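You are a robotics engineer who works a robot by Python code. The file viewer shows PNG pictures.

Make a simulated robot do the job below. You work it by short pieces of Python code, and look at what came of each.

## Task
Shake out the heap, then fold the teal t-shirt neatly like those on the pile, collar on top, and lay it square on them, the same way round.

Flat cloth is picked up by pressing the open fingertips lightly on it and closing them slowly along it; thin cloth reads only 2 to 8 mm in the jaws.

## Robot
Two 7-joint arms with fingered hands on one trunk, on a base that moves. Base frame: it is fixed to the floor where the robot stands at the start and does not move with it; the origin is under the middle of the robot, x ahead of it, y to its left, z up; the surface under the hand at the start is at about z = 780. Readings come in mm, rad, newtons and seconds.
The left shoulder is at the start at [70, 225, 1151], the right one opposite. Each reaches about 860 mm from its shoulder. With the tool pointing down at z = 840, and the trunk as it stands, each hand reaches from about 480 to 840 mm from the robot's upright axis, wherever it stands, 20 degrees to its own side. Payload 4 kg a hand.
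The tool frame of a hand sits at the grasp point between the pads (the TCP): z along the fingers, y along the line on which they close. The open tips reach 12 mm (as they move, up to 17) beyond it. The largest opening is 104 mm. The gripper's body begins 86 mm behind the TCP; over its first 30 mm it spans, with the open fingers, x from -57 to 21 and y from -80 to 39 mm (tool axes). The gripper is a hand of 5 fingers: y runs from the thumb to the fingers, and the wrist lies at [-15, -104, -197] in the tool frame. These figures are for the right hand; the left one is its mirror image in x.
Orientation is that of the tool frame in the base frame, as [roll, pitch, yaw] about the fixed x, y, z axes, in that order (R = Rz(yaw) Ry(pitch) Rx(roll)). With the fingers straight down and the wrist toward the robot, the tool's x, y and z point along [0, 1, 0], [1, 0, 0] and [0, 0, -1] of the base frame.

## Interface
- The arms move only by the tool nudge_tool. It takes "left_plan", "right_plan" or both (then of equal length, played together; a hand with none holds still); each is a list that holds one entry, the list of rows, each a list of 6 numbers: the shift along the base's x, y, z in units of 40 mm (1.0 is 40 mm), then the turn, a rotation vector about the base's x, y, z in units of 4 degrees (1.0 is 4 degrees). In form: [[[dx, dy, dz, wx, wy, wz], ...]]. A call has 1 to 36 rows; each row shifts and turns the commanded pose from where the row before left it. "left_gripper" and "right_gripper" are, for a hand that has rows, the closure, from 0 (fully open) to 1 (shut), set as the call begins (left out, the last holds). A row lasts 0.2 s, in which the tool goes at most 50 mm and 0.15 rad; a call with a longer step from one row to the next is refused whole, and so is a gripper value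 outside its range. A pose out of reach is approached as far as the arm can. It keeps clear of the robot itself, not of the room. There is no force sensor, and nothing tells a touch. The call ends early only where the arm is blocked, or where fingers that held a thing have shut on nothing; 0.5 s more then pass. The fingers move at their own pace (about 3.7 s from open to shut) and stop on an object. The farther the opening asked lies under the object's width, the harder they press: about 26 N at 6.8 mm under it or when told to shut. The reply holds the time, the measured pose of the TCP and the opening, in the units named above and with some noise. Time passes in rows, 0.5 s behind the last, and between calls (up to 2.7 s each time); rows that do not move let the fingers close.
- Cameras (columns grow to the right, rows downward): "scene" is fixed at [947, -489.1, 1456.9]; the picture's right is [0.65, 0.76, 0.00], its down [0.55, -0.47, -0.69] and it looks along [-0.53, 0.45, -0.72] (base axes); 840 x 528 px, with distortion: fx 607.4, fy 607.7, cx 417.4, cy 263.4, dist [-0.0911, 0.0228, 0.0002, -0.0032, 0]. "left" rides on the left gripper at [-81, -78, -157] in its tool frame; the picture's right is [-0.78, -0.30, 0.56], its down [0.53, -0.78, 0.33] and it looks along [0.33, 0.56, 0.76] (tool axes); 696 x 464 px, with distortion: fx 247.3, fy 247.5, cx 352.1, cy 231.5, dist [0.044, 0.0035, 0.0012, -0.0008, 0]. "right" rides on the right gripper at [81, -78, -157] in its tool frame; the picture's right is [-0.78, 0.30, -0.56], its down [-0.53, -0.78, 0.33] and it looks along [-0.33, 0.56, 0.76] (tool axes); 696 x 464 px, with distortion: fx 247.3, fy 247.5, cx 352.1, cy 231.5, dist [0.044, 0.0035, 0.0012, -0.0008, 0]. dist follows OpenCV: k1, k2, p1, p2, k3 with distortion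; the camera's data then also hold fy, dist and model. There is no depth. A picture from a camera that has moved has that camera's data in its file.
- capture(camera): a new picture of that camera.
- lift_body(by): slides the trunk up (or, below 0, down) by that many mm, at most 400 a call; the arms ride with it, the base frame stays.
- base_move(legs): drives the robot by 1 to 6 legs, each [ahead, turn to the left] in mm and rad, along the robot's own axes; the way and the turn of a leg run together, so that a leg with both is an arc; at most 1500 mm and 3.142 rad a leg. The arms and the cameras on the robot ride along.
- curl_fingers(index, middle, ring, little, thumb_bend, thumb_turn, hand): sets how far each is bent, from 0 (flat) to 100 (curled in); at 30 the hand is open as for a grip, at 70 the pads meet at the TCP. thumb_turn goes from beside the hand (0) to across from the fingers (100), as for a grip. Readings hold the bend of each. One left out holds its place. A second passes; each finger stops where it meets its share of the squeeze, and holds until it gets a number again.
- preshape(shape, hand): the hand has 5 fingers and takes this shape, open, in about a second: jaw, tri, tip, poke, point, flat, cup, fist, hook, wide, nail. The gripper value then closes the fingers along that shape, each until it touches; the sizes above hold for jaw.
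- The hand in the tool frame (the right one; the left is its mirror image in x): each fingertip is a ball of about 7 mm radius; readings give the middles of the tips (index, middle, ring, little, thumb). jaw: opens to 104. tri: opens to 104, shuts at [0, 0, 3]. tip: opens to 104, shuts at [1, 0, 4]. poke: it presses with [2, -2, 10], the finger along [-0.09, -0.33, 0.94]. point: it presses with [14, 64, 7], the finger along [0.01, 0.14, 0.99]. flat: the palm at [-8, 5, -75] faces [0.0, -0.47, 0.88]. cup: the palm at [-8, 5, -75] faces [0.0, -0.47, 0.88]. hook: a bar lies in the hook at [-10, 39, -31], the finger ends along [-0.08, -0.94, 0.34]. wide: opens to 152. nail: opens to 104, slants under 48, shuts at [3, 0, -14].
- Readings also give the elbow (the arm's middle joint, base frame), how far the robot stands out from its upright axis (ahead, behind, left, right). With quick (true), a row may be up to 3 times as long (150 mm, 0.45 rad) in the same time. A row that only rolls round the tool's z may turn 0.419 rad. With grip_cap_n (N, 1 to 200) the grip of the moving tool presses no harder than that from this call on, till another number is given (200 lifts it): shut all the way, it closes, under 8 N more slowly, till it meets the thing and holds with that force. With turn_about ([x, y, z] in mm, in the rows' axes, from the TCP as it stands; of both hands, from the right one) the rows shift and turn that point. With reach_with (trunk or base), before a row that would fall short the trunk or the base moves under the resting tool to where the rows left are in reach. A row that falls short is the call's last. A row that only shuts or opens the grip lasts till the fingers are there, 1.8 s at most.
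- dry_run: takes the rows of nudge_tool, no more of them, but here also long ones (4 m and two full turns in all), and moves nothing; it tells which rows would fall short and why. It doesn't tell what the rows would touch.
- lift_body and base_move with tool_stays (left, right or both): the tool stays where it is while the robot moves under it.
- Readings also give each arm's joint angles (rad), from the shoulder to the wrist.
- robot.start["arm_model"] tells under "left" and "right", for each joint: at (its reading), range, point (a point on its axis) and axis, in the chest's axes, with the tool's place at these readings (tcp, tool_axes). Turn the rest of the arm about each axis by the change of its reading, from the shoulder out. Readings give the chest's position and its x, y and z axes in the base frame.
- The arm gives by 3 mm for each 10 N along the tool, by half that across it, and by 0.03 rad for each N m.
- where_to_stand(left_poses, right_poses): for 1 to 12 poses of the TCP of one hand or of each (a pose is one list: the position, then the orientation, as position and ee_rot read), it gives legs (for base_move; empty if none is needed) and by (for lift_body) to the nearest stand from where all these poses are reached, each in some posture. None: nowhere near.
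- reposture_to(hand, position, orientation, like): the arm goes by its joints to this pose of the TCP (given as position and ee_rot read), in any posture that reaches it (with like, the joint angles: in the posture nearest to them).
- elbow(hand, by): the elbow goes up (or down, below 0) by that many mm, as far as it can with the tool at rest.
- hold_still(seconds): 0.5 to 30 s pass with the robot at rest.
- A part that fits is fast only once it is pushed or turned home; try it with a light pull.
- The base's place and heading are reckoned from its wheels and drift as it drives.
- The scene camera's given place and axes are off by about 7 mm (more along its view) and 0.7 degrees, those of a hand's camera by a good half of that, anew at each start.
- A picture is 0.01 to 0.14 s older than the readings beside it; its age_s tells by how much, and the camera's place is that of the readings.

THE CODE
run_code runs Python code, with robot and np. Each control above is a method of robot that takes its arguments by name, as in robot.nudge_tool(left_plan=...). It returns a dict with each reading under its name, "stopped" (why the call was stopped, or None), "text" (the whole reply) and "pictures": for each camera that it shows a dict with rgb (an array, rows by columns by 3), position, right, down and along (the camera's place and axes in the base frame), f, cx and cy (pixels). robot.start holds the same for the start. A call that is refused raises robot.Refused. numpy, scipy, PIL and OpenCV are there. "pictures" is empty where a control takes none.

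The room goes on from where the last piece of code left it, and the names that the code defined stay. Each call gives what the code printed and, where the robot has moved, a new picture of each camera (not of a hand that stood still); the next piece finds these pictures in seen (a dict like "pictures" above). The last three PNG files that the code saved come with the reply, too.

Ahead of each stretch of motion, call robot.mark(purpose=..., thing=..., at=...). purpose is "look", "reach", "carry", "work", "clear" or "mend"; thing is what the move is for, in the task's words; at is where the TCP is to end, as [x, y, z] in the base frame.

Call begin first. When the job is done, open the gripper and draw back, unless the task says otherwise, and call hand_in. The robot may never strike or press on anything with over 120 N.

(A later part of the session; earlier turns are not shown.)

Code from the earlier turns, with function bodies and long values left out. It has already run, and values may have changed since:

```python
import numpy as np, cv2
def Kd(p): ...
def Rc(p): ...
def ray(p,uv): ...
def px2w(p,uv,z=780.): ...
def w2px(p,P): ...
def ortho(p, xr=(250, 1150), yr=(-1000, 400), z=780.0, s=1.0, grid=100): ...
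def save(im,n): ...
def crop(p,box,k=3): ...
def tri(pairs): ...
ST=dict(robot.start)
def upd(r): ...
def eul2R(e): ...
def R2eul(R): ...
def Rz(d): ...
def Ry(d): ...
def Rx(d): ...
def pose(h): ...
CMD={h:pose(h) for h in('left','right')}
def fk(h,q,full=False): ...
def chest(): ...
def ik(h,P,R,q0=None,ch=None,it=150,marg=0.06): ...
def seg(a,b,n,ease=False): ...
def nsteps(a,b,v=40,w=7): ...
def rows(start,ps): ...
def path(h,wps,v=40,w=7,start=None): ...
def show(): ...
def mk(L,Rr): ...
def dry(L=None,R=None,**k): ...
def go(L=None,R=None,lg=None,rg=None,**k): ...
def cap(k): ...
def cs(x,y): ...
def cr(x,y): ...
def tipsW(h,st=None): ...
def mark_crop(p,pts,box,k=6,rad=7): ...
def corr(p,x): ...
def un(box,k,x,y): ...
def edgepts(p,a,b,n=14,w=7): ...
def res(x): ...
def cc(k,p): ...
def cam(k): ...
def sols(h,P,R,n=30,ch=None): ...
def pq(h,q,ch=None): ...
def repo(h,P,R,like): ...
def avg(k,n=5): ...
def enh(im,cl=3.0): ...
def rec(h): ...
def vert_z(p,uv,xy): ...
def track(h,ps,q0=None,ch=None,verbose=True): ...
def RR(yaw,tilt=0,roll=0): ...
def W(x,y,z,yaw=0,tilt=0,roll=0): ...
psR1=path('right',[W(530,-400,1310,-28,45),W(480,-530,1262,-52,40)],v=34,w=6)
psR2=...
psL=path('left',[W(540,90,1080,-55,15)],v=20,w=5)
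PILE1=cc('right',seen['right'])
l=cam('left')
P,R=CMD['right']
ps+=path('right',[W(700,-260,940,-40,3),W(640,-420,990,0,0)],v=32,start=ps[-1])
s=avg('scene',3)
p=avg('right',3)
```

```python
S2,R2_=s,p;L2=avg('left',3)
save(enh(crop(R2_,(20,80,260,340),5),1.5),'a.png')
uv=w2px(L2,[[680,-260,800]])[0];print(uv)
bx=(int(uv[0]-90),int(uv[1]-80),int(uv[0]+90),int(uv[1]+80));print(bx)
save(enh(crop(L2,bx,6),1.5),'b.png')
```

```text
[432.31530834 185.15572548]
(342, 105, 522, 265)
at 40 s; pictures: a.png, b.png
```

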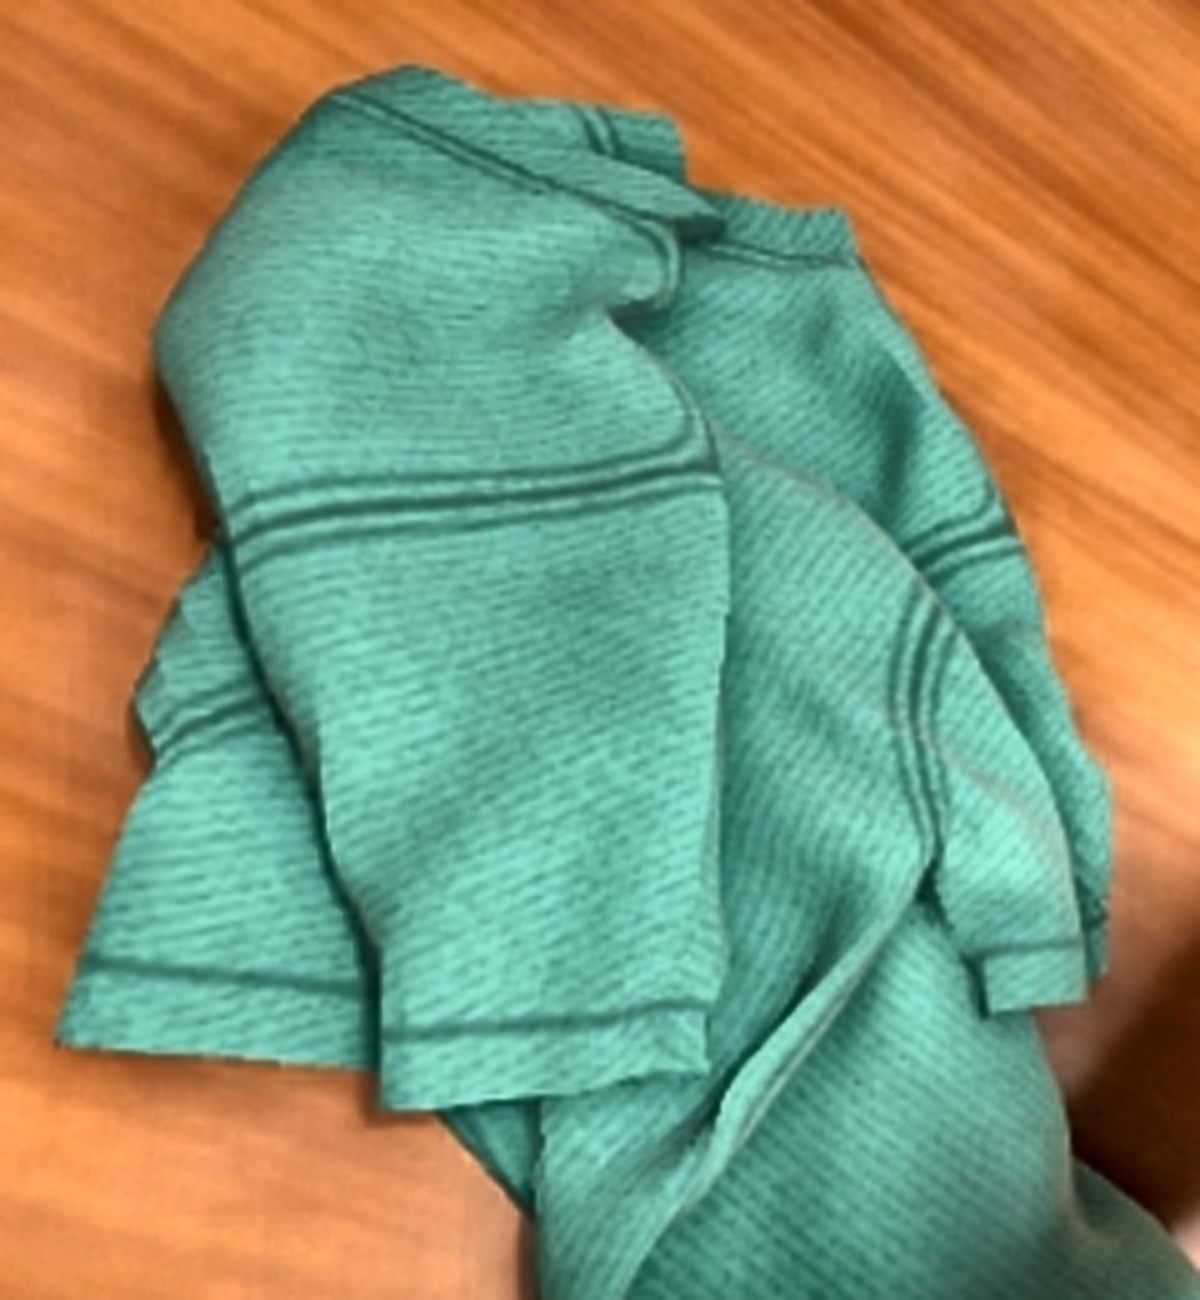

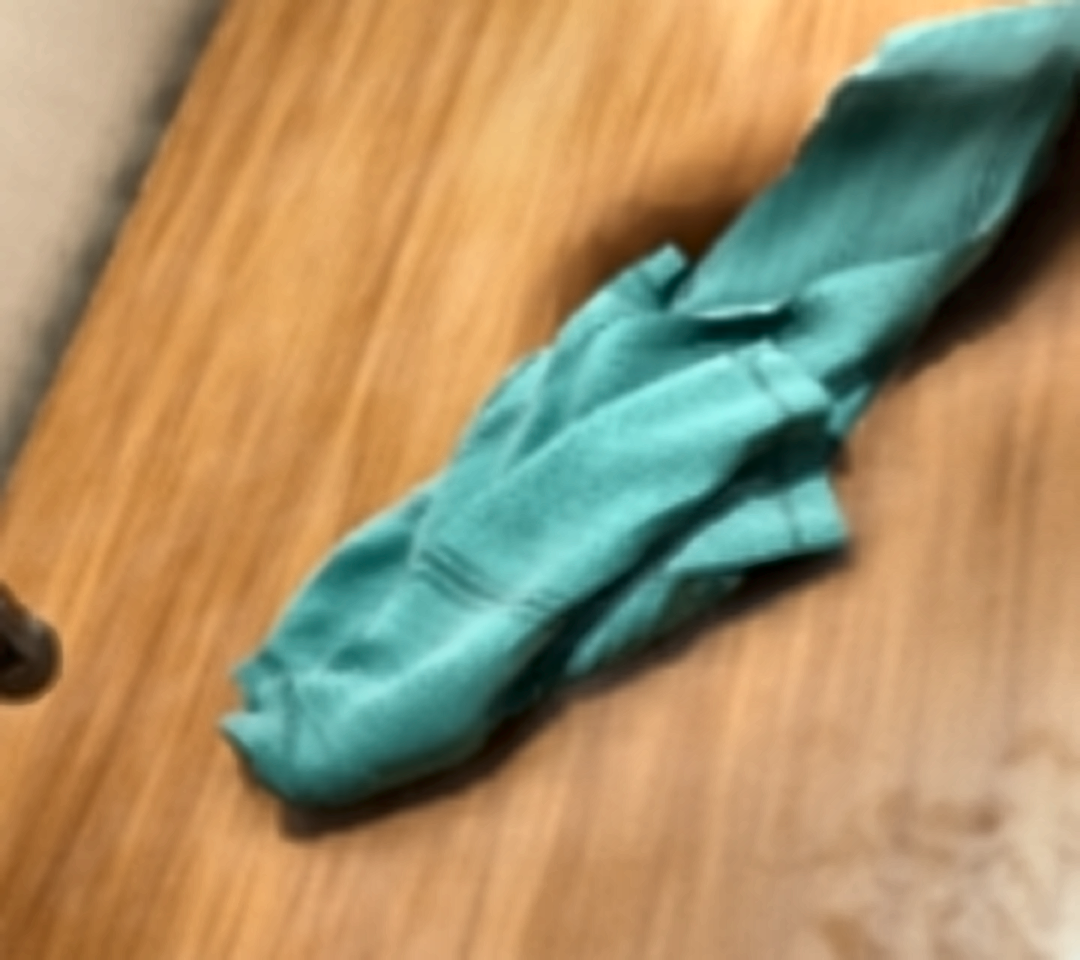

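```python
fs=lambda x,y:(S2,un((300,320),5,x,y));fr=lambda x,y:(R2_,un((20,80),5,x,y));fl=lambda x,y:(L2,un((342,105),6,x,y))
F={'A tip':[fs(843,508),fr(718,468),fl(415,562)],
'A armseam outer':[fs(803,232),fr(232,532)],
'A cuff upper':[fs(283,372),fr(708,1070),fl(765,342)],
'A cuff fold':[fs(332,226),fr(385,1108),fl(832,400)],
'A cuff under':[fs(478,152),fr(58,1045),fl(848,543)],
'A neck':[fs(1200,650),fr(722,222)],
'B neck':[fs(1242,768),fr(846,212),fl(234,675)],
'B tip':[fs(787,825),fr(1012,525)],
'B cuff under':[fs(205,536),fr(988,1015)],
'B cuff mid':[fs(188,622),fr(1085,998)],
'B cuff low':[fs(228,730),fr(1107,970)],
'B armpit':[fs(372,517),fr(932,870)]}
for k,v in F.items():
    X,e=tri(v);print(k,np.round(X),np.round(np.array(e).ravel(),1))
```

```text
A tip [ 717. -222.  812.] [ 2.4  1.4 -1.2 -1.3  1.5 -1.1]
A armseam outer [ 653. -181.  816.] [-0.3  0.3 -0.7 -0.4]
A cuff upper [ 599. -303.  807.] [ 0.2  0.9 -0.7 -1.6  1.  -0.7]
A cuff fold [ 573. -266.  807.] [ 1.6  0.3  0.6 -0.   0.9 -0.7]
A cuff under [ 567. -218.  788.] [ 0.4  0.7 -0.8 -1.3  0.9 -0.6]
A neck [ 789. -176.  792.] [-0.1  0.1 -0.2 -0.1]
B neck [ 816. -190.  791.] [-0.4  0.7 -0.9 -0.4 -0.1 -0.1]
B tip [ 757. -277.  789.] [ 1.1 -0.8  0.8  0.9]
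B cuff under [ 628. -344.  819.] [ 0.6 -0.2  0.4  0.4]
B cuff mid [ 642. -360.  816.] [-0.1  0.  -0.1 -0.1]
B cuff low [ 657. -363.  789.] [-0.1  0.  -0.  -0. ]
B armpit [ 651. -315.  824.] [-0.9  0.4 -0.7 -0.7]
at 40 s; pictures: none, as the robot has not moved
```

```python
ch=(np.array([70,-210,1151.]),np.eye(3))
for h,w in[('left',W(720,-205,815,35)),('left',W(720,-205,900,30)),('left',W(700,-30,850,-60)),('right',W(752,-265,792,56)),('right',W(752,-265,792,40))]:
    print(h,w[0])
    for q in sorted(sols(h,*w,12,ch=ch),key=lambda q:q[1]): pq(h,q,ch)
def legs_end(legs,s=(0,0,0)):
    x,y,t=s
    for d,a in legs:
        for i in range(100):
            t+=a/200;x+=d/100*np.cos(t);y+=d/100*np.sin(t);t+=a/200
    return np.round([x,y,t],3)
print(legs_end([[0,-1.35],[190,0],[40,1.35]]))
save(ortho(PILE1,xr=(-1200,1100),yr=(-2500,0),z=0,s=0.4,grid=200),'a.png')
```

```text
left [ 720. -205.  815.]
[ 1.03 -0.04 -1.09  1.06  0.21 -1.64  1.47] marg 0.36 j 2 elbow [427. -15. 990.]
[ 1.49 -0.01 -1.93  1.06 -2.13  1.36 -1.27] marg 0.39 j 2 elbow [ 468.   -6. 1117.]
[ 1.17  0.01 -1.35  1.06  0.47 -1.59  1.62] marg 0.41 j 2 elbow [ 446.   -0. 1026.]
left [ 720. -205.  900.]
[ 0.84 -0.34 -0.38  1.2   2.66  1.72 -2.27] marg 0.06 j 2 elbow [ 382. -102.  960.]
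[ 1.19  0.03 -1.13  1.2   0.4  -1.74  1.42] marg 0.27 j 6 elbow [ 450.    7. 1037.]
[ 1.66  0.06 -1.9   1.2  -2.02  1.39 -1.36] marg 0.46 j 2 elbow [ 470.   15. 1174.]
[ 1.39  0.09 -1.46  1.2   0.72 -1.62  1.6 ] marg 0.38 j 6 elbow [ 465.   24. 1094.]
left [700. -30. 850.]
[ 0.95  0.59 -0.8   1.3  -1.81  1.23  2.52] marg 0.49 j 7 elbow [378. 186. 998.]
[ 1.01  0.63 -0.93  1.3   1.42 -1.16 -0.61] marg 0.84 j 6 elbow [ 380.  197. 1015.]
[ 1.48  0.72 -1.75  1.3  -1.18  0.77  2.47] marg 0.53 j 7 elbow [ 400.  218. 1123.]
right [ 752. -265.  792.]
[ 0.95  0.14 -0.66  0.9   0.98 -1.14 -0.64] marg 0.55 j 2 elbow [ 416. -470.  973.]
[ 1.05  0.24 -0.97  0.9   1.22 -1.01 -0.57] marg 0.64 j 2 elbow [ 427. -496.  999.]
[ 1.07  0.25 -1.04  0.9  -1.86  0.98  2.59] marg 0.42 j 7 elbow [ 429. -500. 1006.]
right [ 752. -265.  792.]
[ 0.92  0.21 -0.79  1.06  0.83 -1.06 -0.19] marg 0.61 j 2 elbow [ 408. -489.  966.]
[ 1.03  0.29 -1.05  1.06  1.01 -0.95 -0.09] marg 0.69 j 2 elbow [ 421. -512.  995.]
[  70.522 -208.528   -0.   ]
at 40 s; pictures: a.png
```

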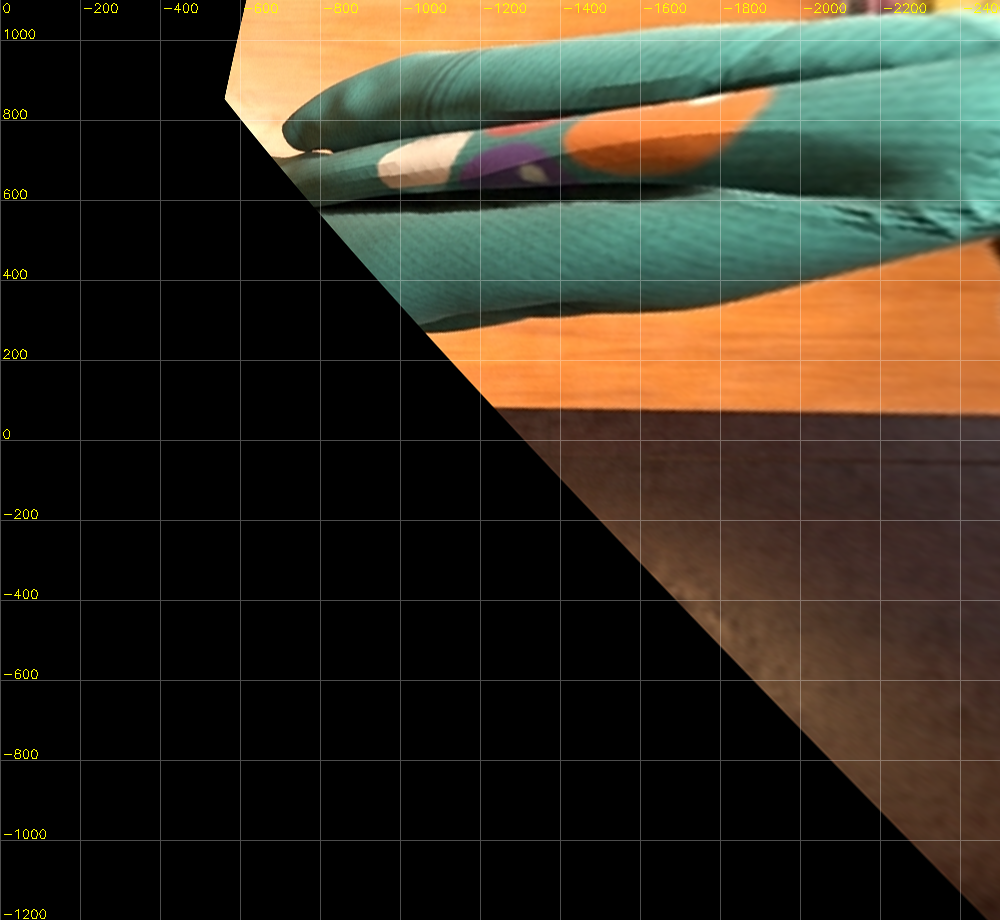

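```python
def base(legs,**k):
    r=upd(robot.base_move(legs=legs,**k))
    for h in('left','right'): CMD[h]=pose(h)
    return r
robot.mark(purpose='reach',thing='teal t-shirt (stand square before it)',at=[620,-120,1080])
r=base([[0,-1.25],[205,0],[20,1.25]]);show();print(ST['chest axes'])
s=avg('scene',3);l=avg('left',3);p=avg('right',3)
save(np.hstack([ortho(q,xr=(330,1100),yr=(-500,200),z=780,s=0.7) for q in(s,l,p)]),'a.png')
```

```text
left [623.0, -123.1, 1079.7] [2.876, 0.0, 0.602] w 103.7 q [1.176, 0.71, -0.742, 1.901, 1.384, -1.278, 0.054] cmd [ 623.  -123.1 1079.7]
right [716.8, -634.0, 990.2] [3.14, -0.002, 1.56] w 57.6 q [1.401, 1.091, -1.211, 1.424, 1.258, -1.147, 0.335] cmd [ 716.8 -634.   990.2]
chest [82.1, -207.3, 1151.5] base [77.4, -203.7, -0.009] t 48.1
[[0.9999, -0.0102, -0.0003], [0.0102, 0.9999, 0.0002], [0.0003, -0.0002, 1.0]]
at 48 s; pictures: scene, right, left, a.png
```

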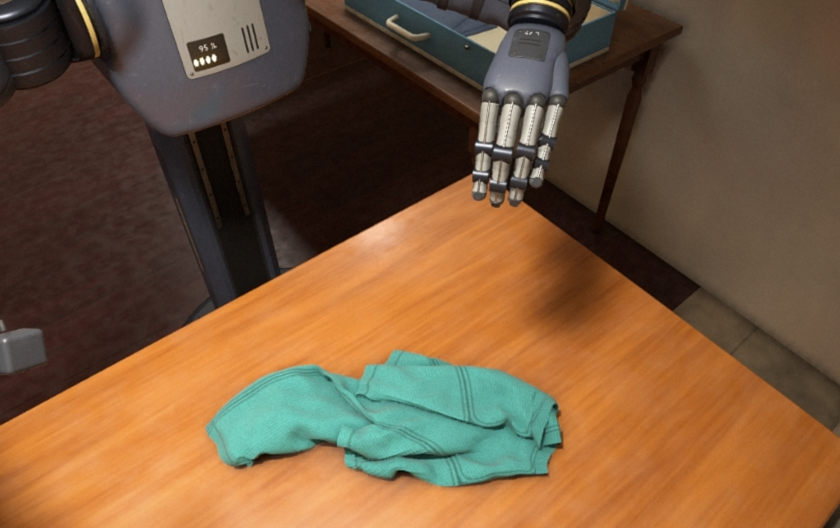

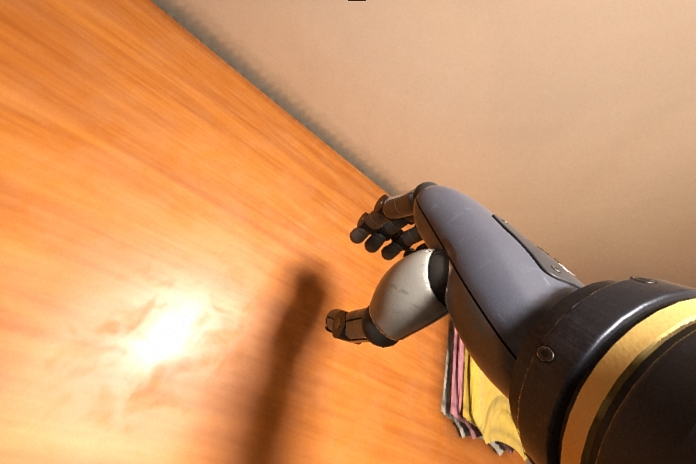

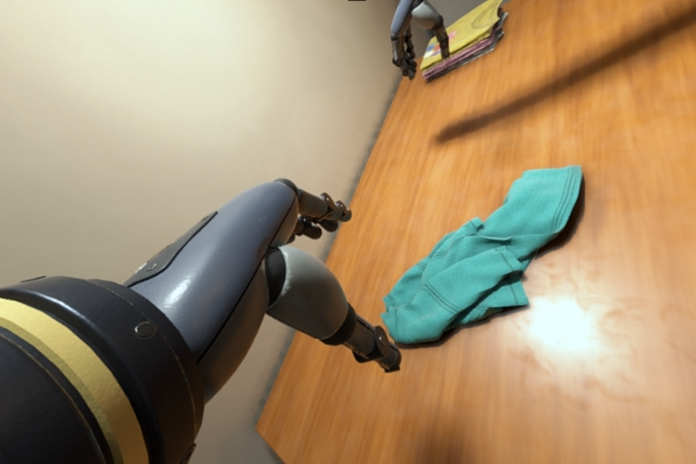

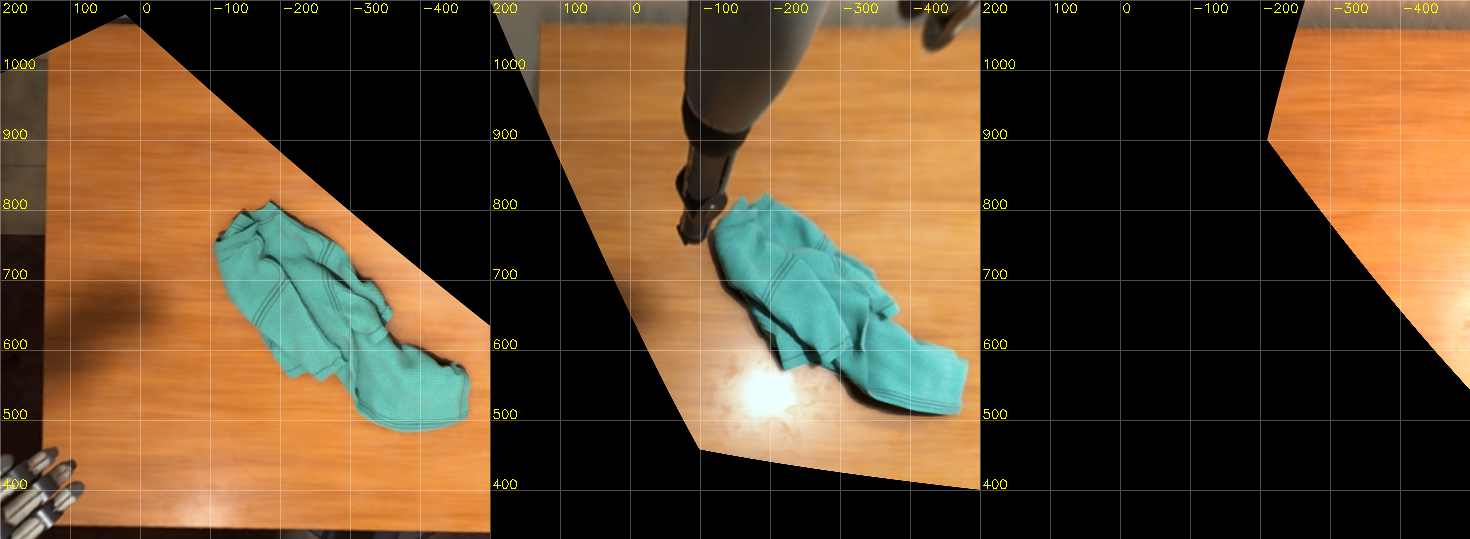

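```python
for h in('left','right'):
    P,R=fk(h,ST[h+'_joint angles']);cp,cR=chest();print(np.round(cp+cR@P,1),ST[h+'_position'])
S3,L3=s,l;PILE3=p
save(mark_crop(s,tipsW('left'),(450,110,590,230),7),'a.png')
pts3=np.array([tri(v)[0] for v in F.values()])
im=crop(l,(370,150,600,360),5).copy()
for u,v in w2px(l,pts3): cv2.circle(im,(int((u-370+.5)*5),int((v-150+.5)*5)),4,(255,0,0),-1)
save(im,'b.png')
```

```text
[ 622.5 -123.  1079.3] [623.0, -123.1, 1079.7]
[ 716.6 -634.4  990.6] [716.8, -634.0, 990.2]
at 48 s; pictures: a.png, b.png
```

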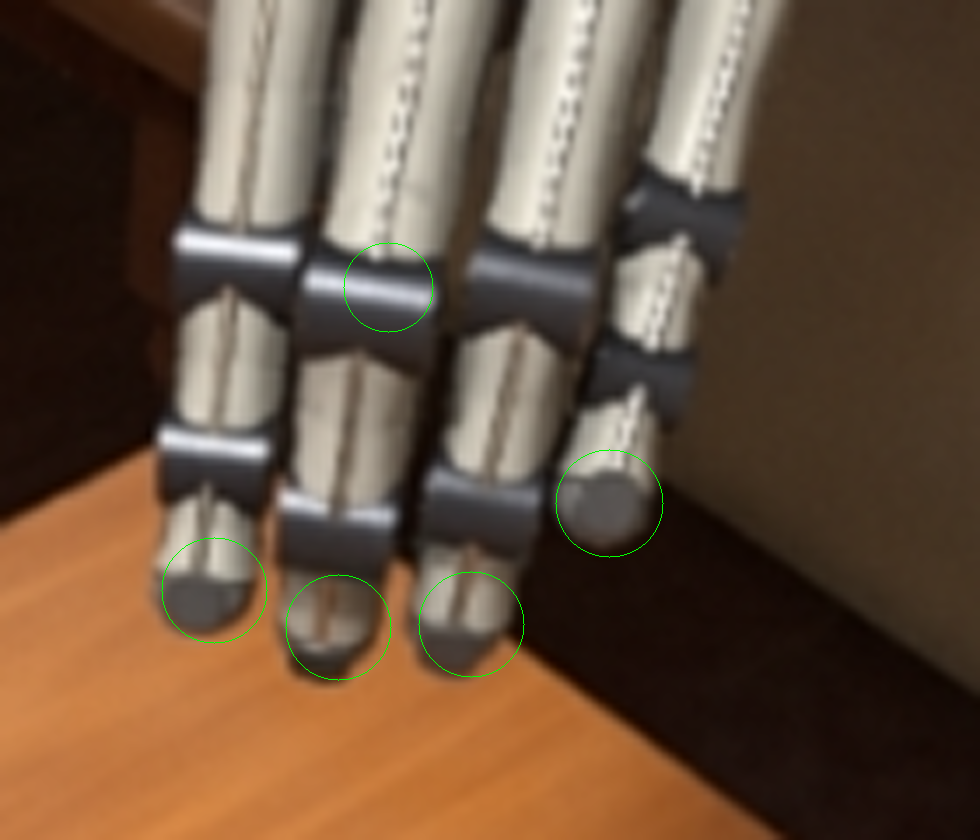

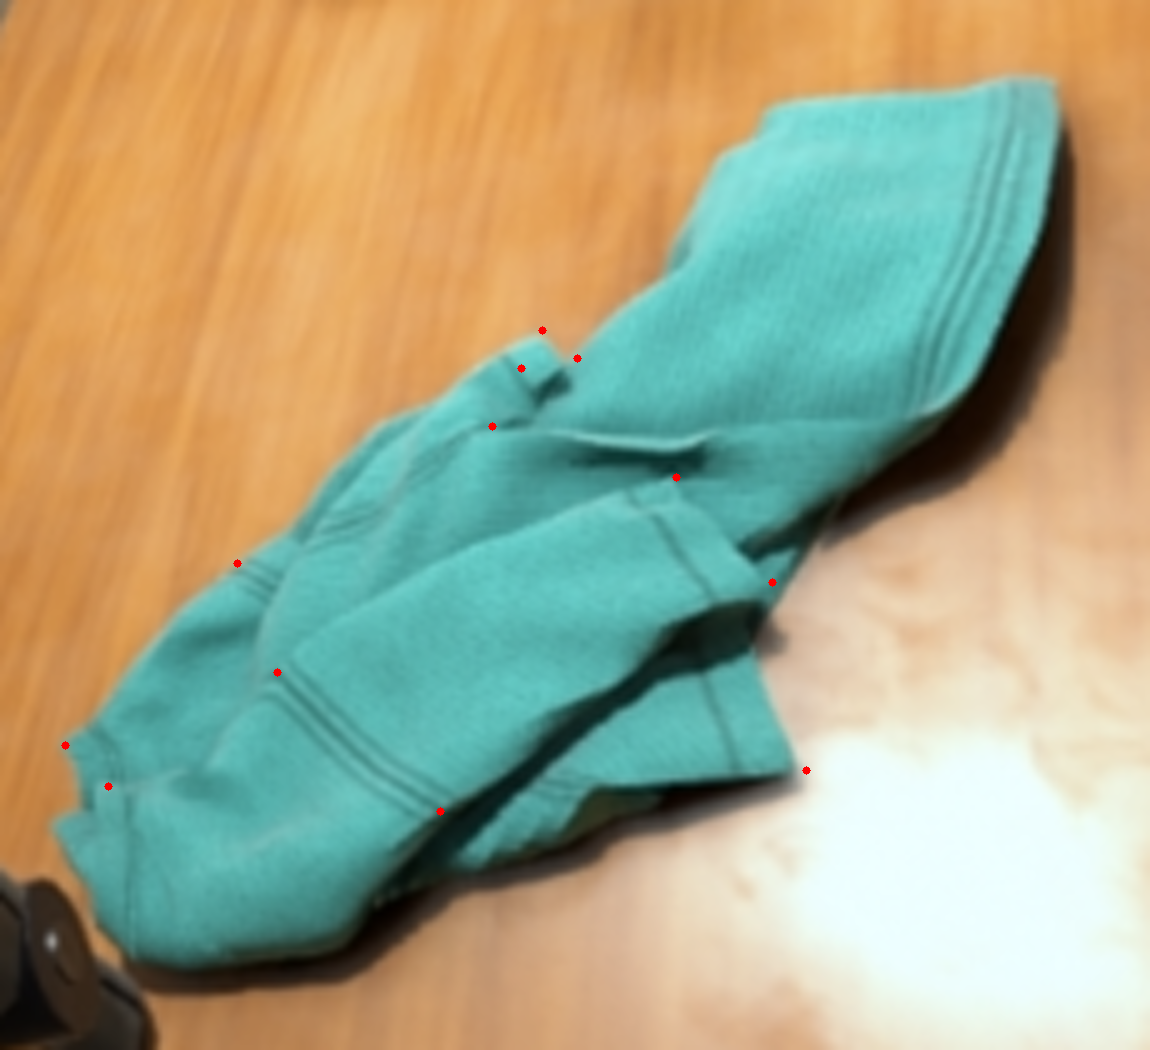

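```python
psL=path('left',[W(680,-180,950,5,5),W(706,-208,862,33,0)],v=32,w=7)
psR=path('right',[W(740,-520,930,40,0)],v=20,w=4)
t_=track('left',psL);t_=track('right',psR)
r=robot.dry_run(**mk(psL+path('left',[W(706,-208,808,33)],start=psL[-1]),psR));print(r['text'])
if 'every row is in reach' in r['text']:
    robot.mark(purpose='reach',thing='teal t-shirt (left shoulder)',at=[706,-208,810])
    r=go(L=psL,R=psR,lg=0.58,rg=0.55);show();rec('left')
    l=avg('left',3);s=avg('scene',3)
    tw=tipsW('left')-[0,0,48]
    save(mark_crop(l,tw,(280,160,560,400),4),'a.png')
```

```text
13 [ 706. -208.  862.] 0 0 [ 1.42  0.1  -1.64  1.28  0.82 -1.59  1.81] marg 0.42 j 6 elbow [ 478.   31. 1101.]
10 [ 740. -520.  930.] 0 0 [ 1.23  0.84 -1.04  1.23  1.53 -1.14 -0.44] marg 0.86 j 6 elbow [ 375. -666. 1082.]
every row is in reach
left fingertips at the last pose, as now bent (base frame): [[757.0, -181.0, 805.0], [749.0, -166.0, 804.0], [740.0, -151.0, 808.0], [730.0, -140.0, 827.0], [656.0, -240.0, 806.0]]
right fingertips at the last pose, as now bent (base frame): [[763.0, -492.0, 926.0], [774.0, -505.0, 926.0], [785.0, -517.0, 930.0], [796.0, -527.0, 942.0], [711.0, -543.0, 927.0]]
left [705.2, -207.3, 862.5] [-3.14, 0.002, 2.147] w 44.2 q [1.082, 0.04, -1.124, 1.285, 0.307, -1.792, 1.503] cmd [ 706. -208.  862.]
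right [739.2, -519.1, 930.0] [3.138, 0.0, 2.265] w 46.1 q [1.302, 0.867, -1.189, 1.236, 1.607, -1.079, -0.433] cmd [ 740. -520.  930.]
chest [81.8, -206.9, 1151.2] base [77.4, -203.7, -0.009] t 51.5
left 44.2 [[-6.2, 28.9, 4.4], [10.8, 29.0, 3.0], [26.7, 30.1, -0.6], [42.5, 31.8, -12.4], [-0.6, -29.6, 2.9]] [54.0, 53.0, 53.0, 53.0, 53.0, 100.0]
at 52 s; pictures: scene, right, left, a.png
```

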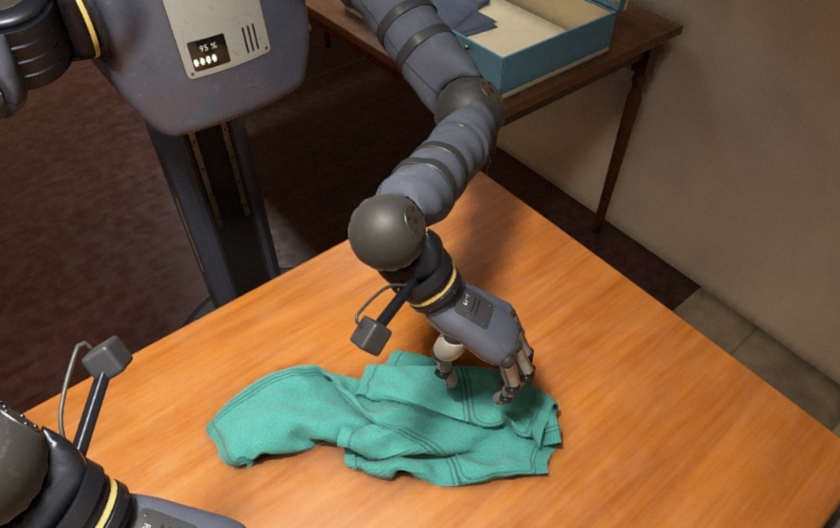

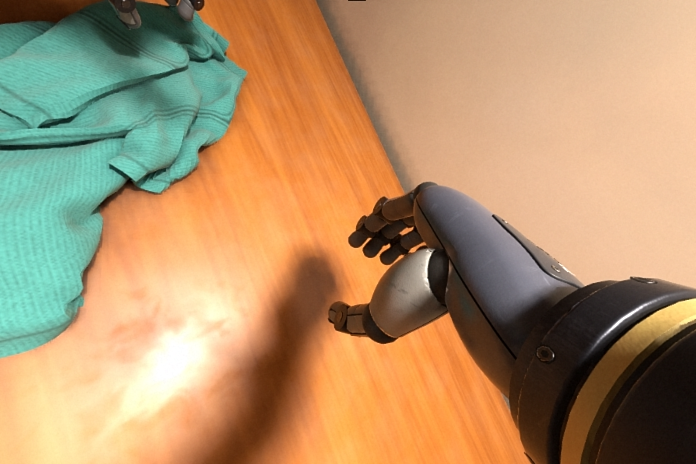

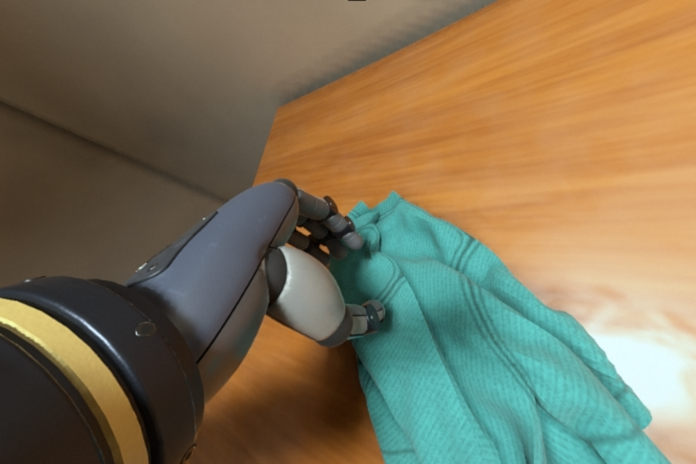

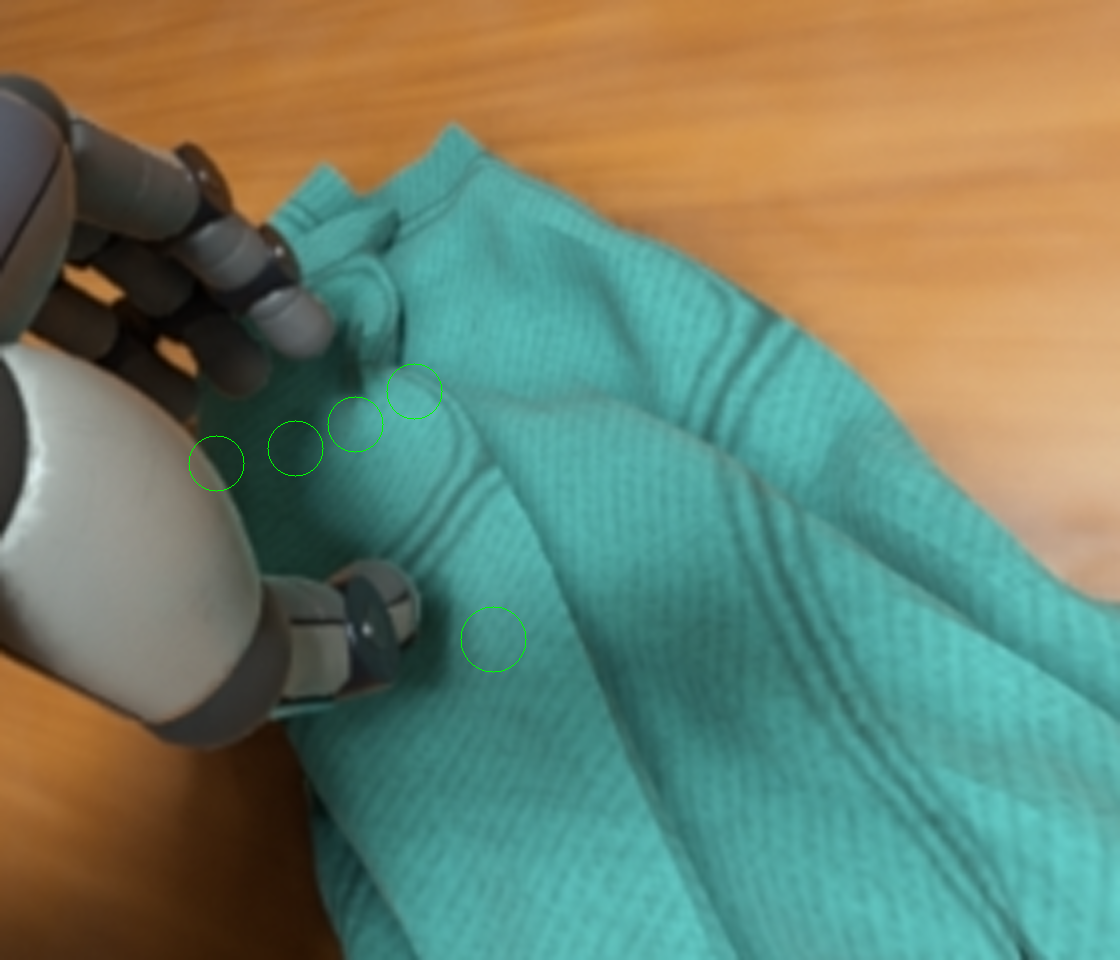

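```python
ps=path('left',[W(708,-205,830,33)],v=17)+path('left',[W(708,-205,812,33)],v=7,start=W(708,-205,830,33))
r=go(L=ps);l=cam('left');a=crop(l,(290,180,490,380),3)
r=go(L=[CMD['left']]*9,lg=1.0);rec('left');l=cam('left');b=crop(l,(290,180,490,380),3)
robot.mark(purpose='work',thing='teal t-shirt (lift the left shoulder)',at=[700,-190,865])
r=go(L=path('left',[W(702,-195,865,28)],v=13));show();rec('left')
save(np.hstack([a,b]),'a.png')
save(crop(cam('right'),(20,0,260,180),4),'b.png')
save(crop(cam('scene'),(330,300,590,500),4),'c.png')
```

```text
left 0.0 [[-6.6, -0.8, 2.6], [13.2, 2.0, 4.3], [27.6, -0.7, 1.0], [43.2, 2.1, -12.3], [2.2, 3.9, 0.9]] [71.0, 71.0, 72.0, 72.0, 70.0, 100.0]
left [701.3, -195.5, 865.4] [3.14, 0.004, 2.058] w 0.0 q [1.07, 0.11, -1.126, 1.382, 0.332, -1.765, 1.44] cmd [ 702. -195.  865.]
right [739.3, -519.5, 929.7] [3.138, 0.0, 2.265] w 46.1 q [1.302, 0.867, -1.189, 1.236, 1.607, -1.079, -0.433] cmd [ 740. -520.  930.]
chest [81.9, -207.4, 1151.4] base [77.4, -203.7, -0.009] t 58.9
left 0.0 [[-8.3, -0.1, 3.6], [12.1, 2.9, 4.2], [26.4, 4.1, 1.0], [42.9, 6.5, -11.3], [2.1, 3.4, 0.1]] [71.0, 71.0, 71.0, 71.0, 72.0, 100.0]
at 59 s; pictures: scene, left, a.png, b.png, c.png
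```

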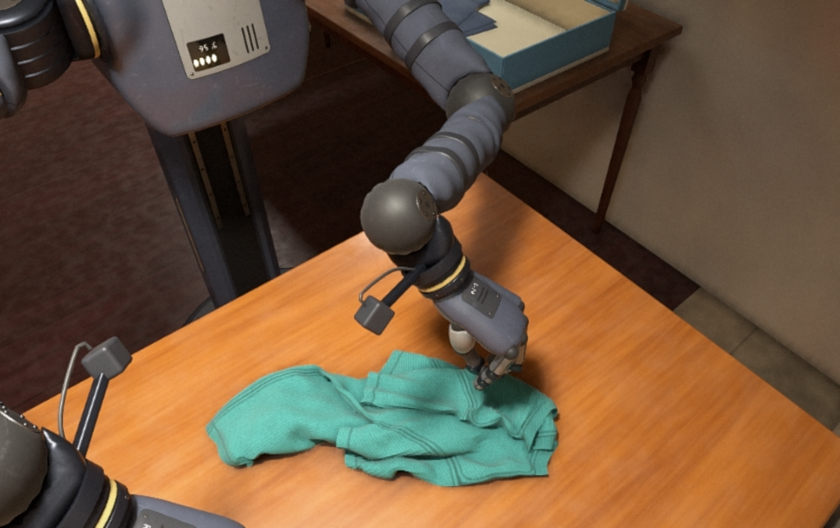

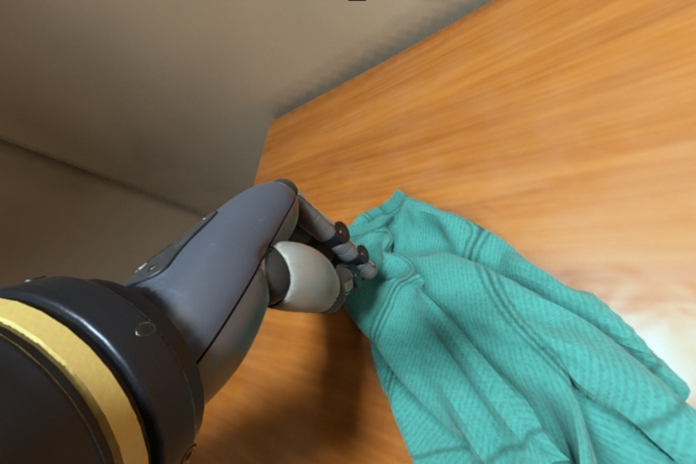

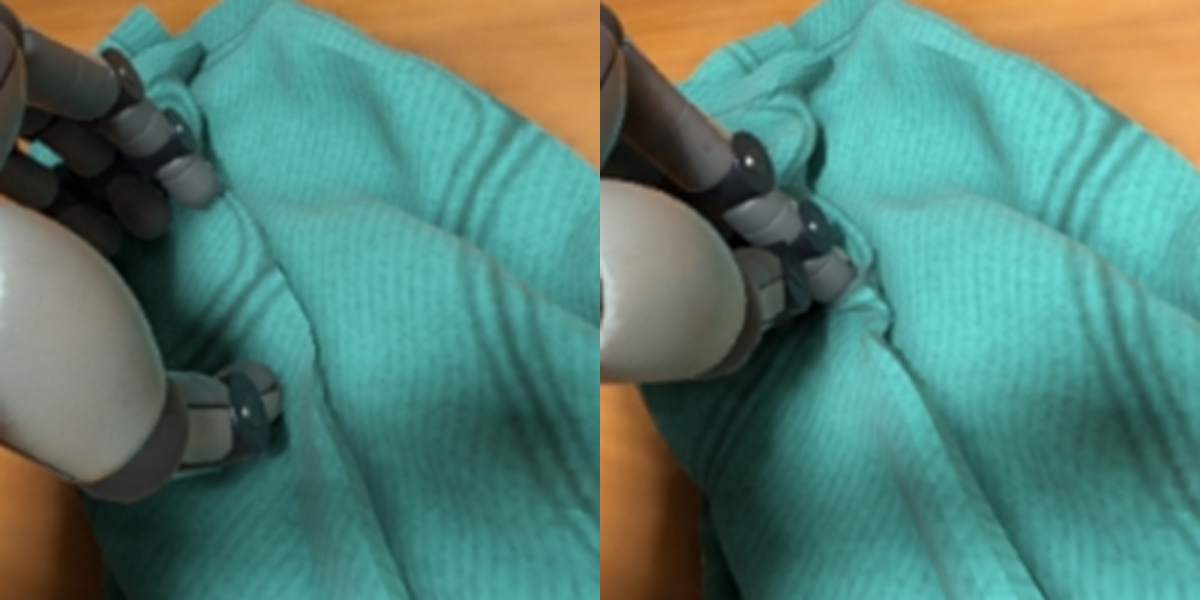

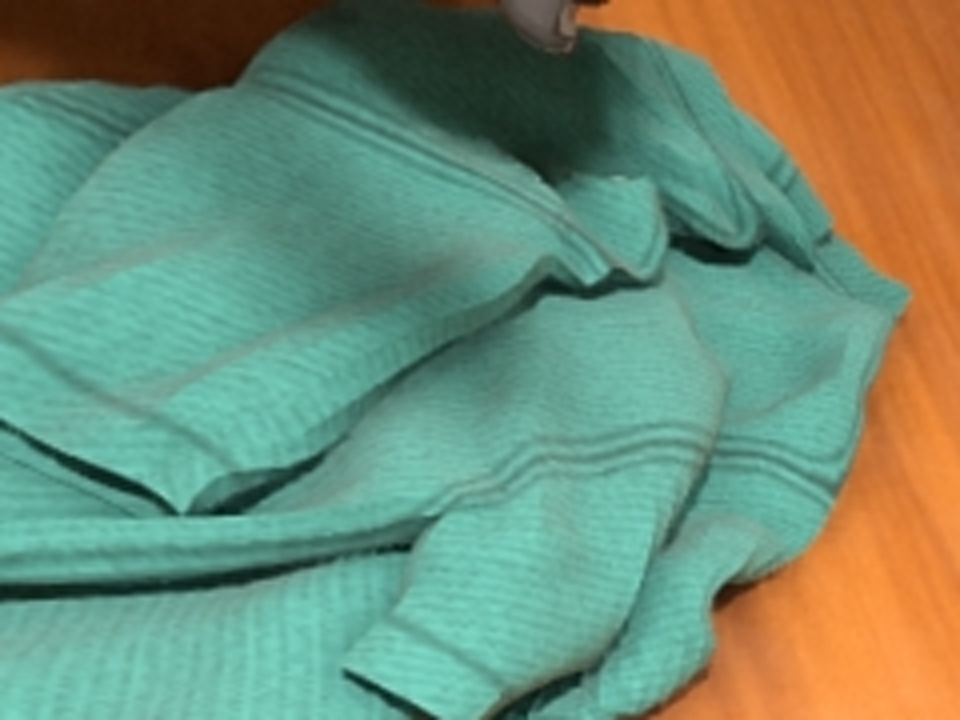

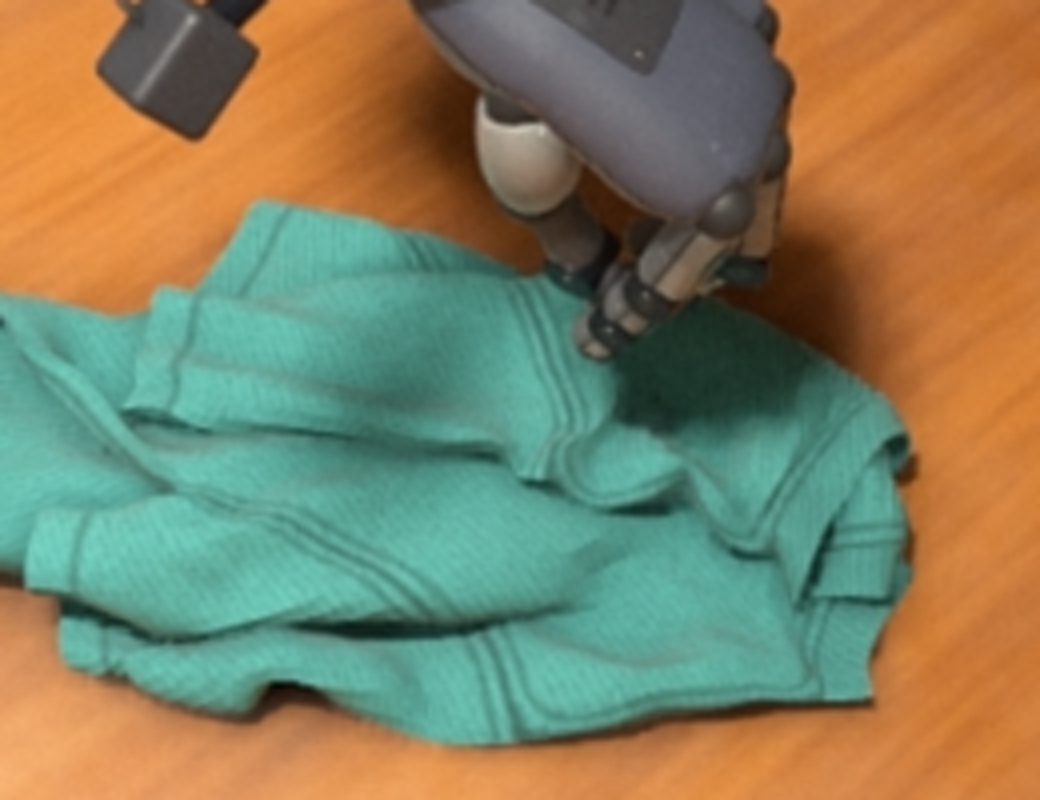

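```python
def sweep(cams,xr,yr,zs=np.arange(780,850,1.5),s=1.0,win=15):
    # plane-sweep height map from several corrected pictures
    best=None
    sc=[]
    for z in zs:
        ims=[];ok=[]
        for p in cams:
            im=ortho(p,xr,yr,z,s,0).astype(np.float32)
            g=np.log(im[...,1]+15);g=cv2.GaussianBlur(g,(0,0),1.0*s)-cv2.GaussianBlur(g,(0,0),6*s)
            ims.append(g)
        t=0
        for i in range(len(ims)):
            for j in range(i):
                b=lambda a:cv2.GaussianBlur(a,(0,0),win*s/3)
                t=t+b(ims[i]*ims[j])/np.sqrt(b(ims[i]**2)*b(ims[j]**2)+1e-8)
        sc.append(t)
    sc=np.array(sc);return zs[sc.argmax(0)],sc.max(0)/(len(cams)*(len(cams)-1)/2)
l=avg('left',3);s=avg('scene',3);p=avg('right',3)
save(np.hstack([enh(ortho(q,xr=(640,830),yr=(-310,-130),z=805,s=3,grid=20),1.5) for q in(s,l,p)]),'a.png')
H,Q=sweep([s,l,p],(560,830),(-380,-130),s=1.0,win=18)
np.set_printoptions(linewidth=220,suppress=True)
print('     ',np.arange(-150,-310,-10))
for x in range(790,650,-10):
    print(x,' '.join(f'{H[830-x,-130-y]:4.0f}' if Q[830-x,-130-y]>0.45 else '   .' for y in range(-150,-310,-10)))
```

```text
[-150 -160 -170 -180 -190 -200 -210 -220 -230 -240 -250 -260 -270 -280 -290 -300]
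790  802  800  790  789  789  792  792  792  794  792  794  795  782  783    .  796
780  806  807  788  788  789  790  794  796  794  792  792  792  789  782    .  828
770  806  807  807  807  789  792  794  798  798  794  792  789  788  784  783    .
760    .  813  813    .  792  792  789  795  795  794  792  789  786  784  783  783
750    .  813  813  813    .  790  792  795  790  789  790  798    .  783  783  782
740    .  780    .  813  813    .    .  796  796  794  795    .  842  784  783  783
730  802  810    .  810  812  813    .    .  801  796  796  796  796  796    .  788
720  806    .    .  807  810  812  816    .  808  796  800  798  798    .  804  802
710    .    .  802  808  810  812  813    .  812  810  807  808    .  804  806  806
700    .    .  806  808  810  810  813    .  814  814  814  810  818  808  806  807
690    .    .  807  808  808  808  813  831  818  818  818  816  819  810  810  808
680    .    .    .  813  808  808  812  818  819  819  818  816  818  819  819  820
670    .    .    .  813  822  808  813  813  816  819  819  818  818  819  820  822
660    .    .    .  810  814  813  814  813  816  819  820  819  819  819  820  822
at 59 s; pictures: a.png
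```

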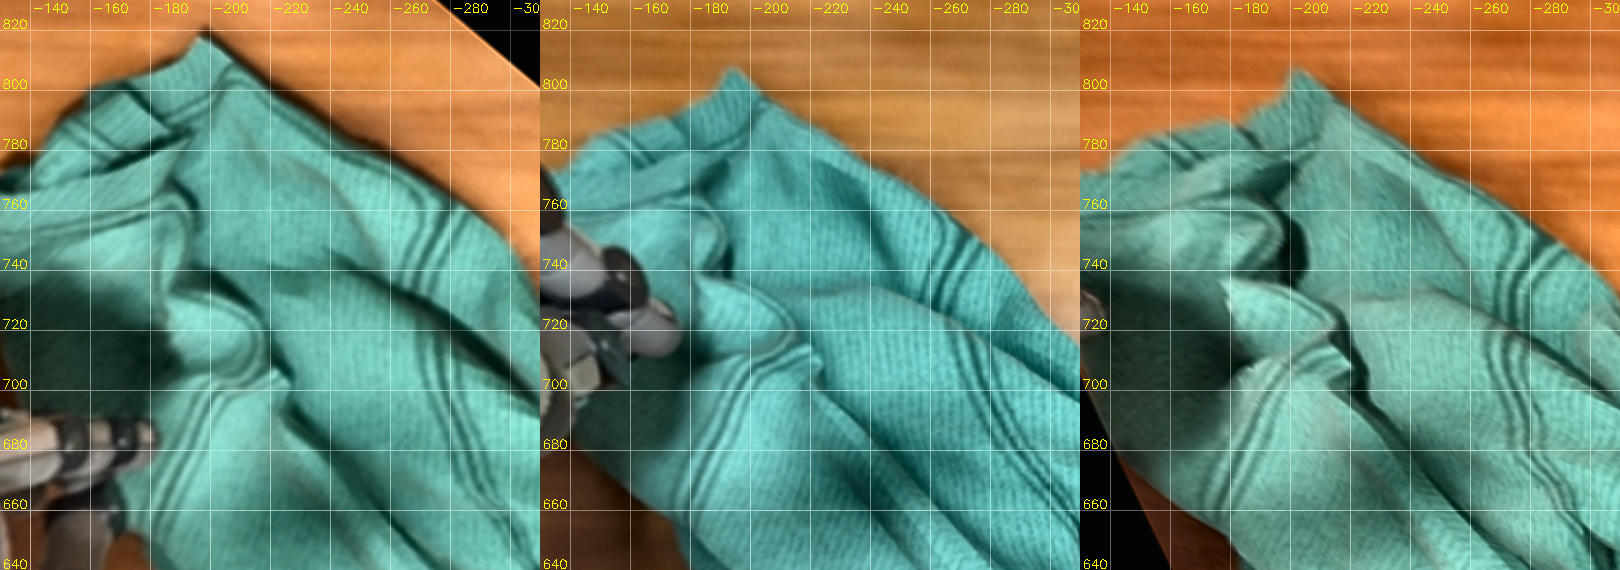

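```python
robot.mark(purpose='mend',thing='teal t-shirt (left shoulder, missed pinch)',at=[725,-203,806])
ps=path('left',[W(725,-203,845,-25)],v=12,w=6.5)
ps+=path('left',[W(725,-203,806,-25)],v=9,start=ps[-1])
print(len(ps))
r=go(L=ps,lg=0.52);show();rec('left')
save(crop(cam('left'),(270,170,490,390),4),'a.png')
save(crop(cam('right'),(20,0,260,180),4),'b.png')
save(crop(cam('scene'),(330,300,590,500),4),'c.png')
```

```text
14
left [725.1, -202.9, 806.2] [-3.14, 0.0, 1.136] w 50.4 q [1.037, 0.291, -1.183, 1.319, 0.698, -1.07, 0.56] cmd [ 725. -203.  806.]
right [739.4, -519.5, 929.9] [3.138, 0.0, 2.265] w 46.1 q [1.302, 0.867, -1.189, 1.236, 1.607, -1.077, -0.433] cmd [ 740. -520.  930.]
chest [81.9, -207.3, 1151.7] base [77.4, -203.7, -0.009] t 62.2
left 50.4 [[-5.4, 32.1, 3.5], [10.7, 32.2, 3.3], [28.4, 32.2, 0.2], [42.1, 34.2, -12.2], [-0.7, -32.5, 2.8]] [51.0, 51.0, 51.0, 51.0, 50.0, 100.0]
at 62 s; pictures: scene, left, a.png, b.png, c.png
```

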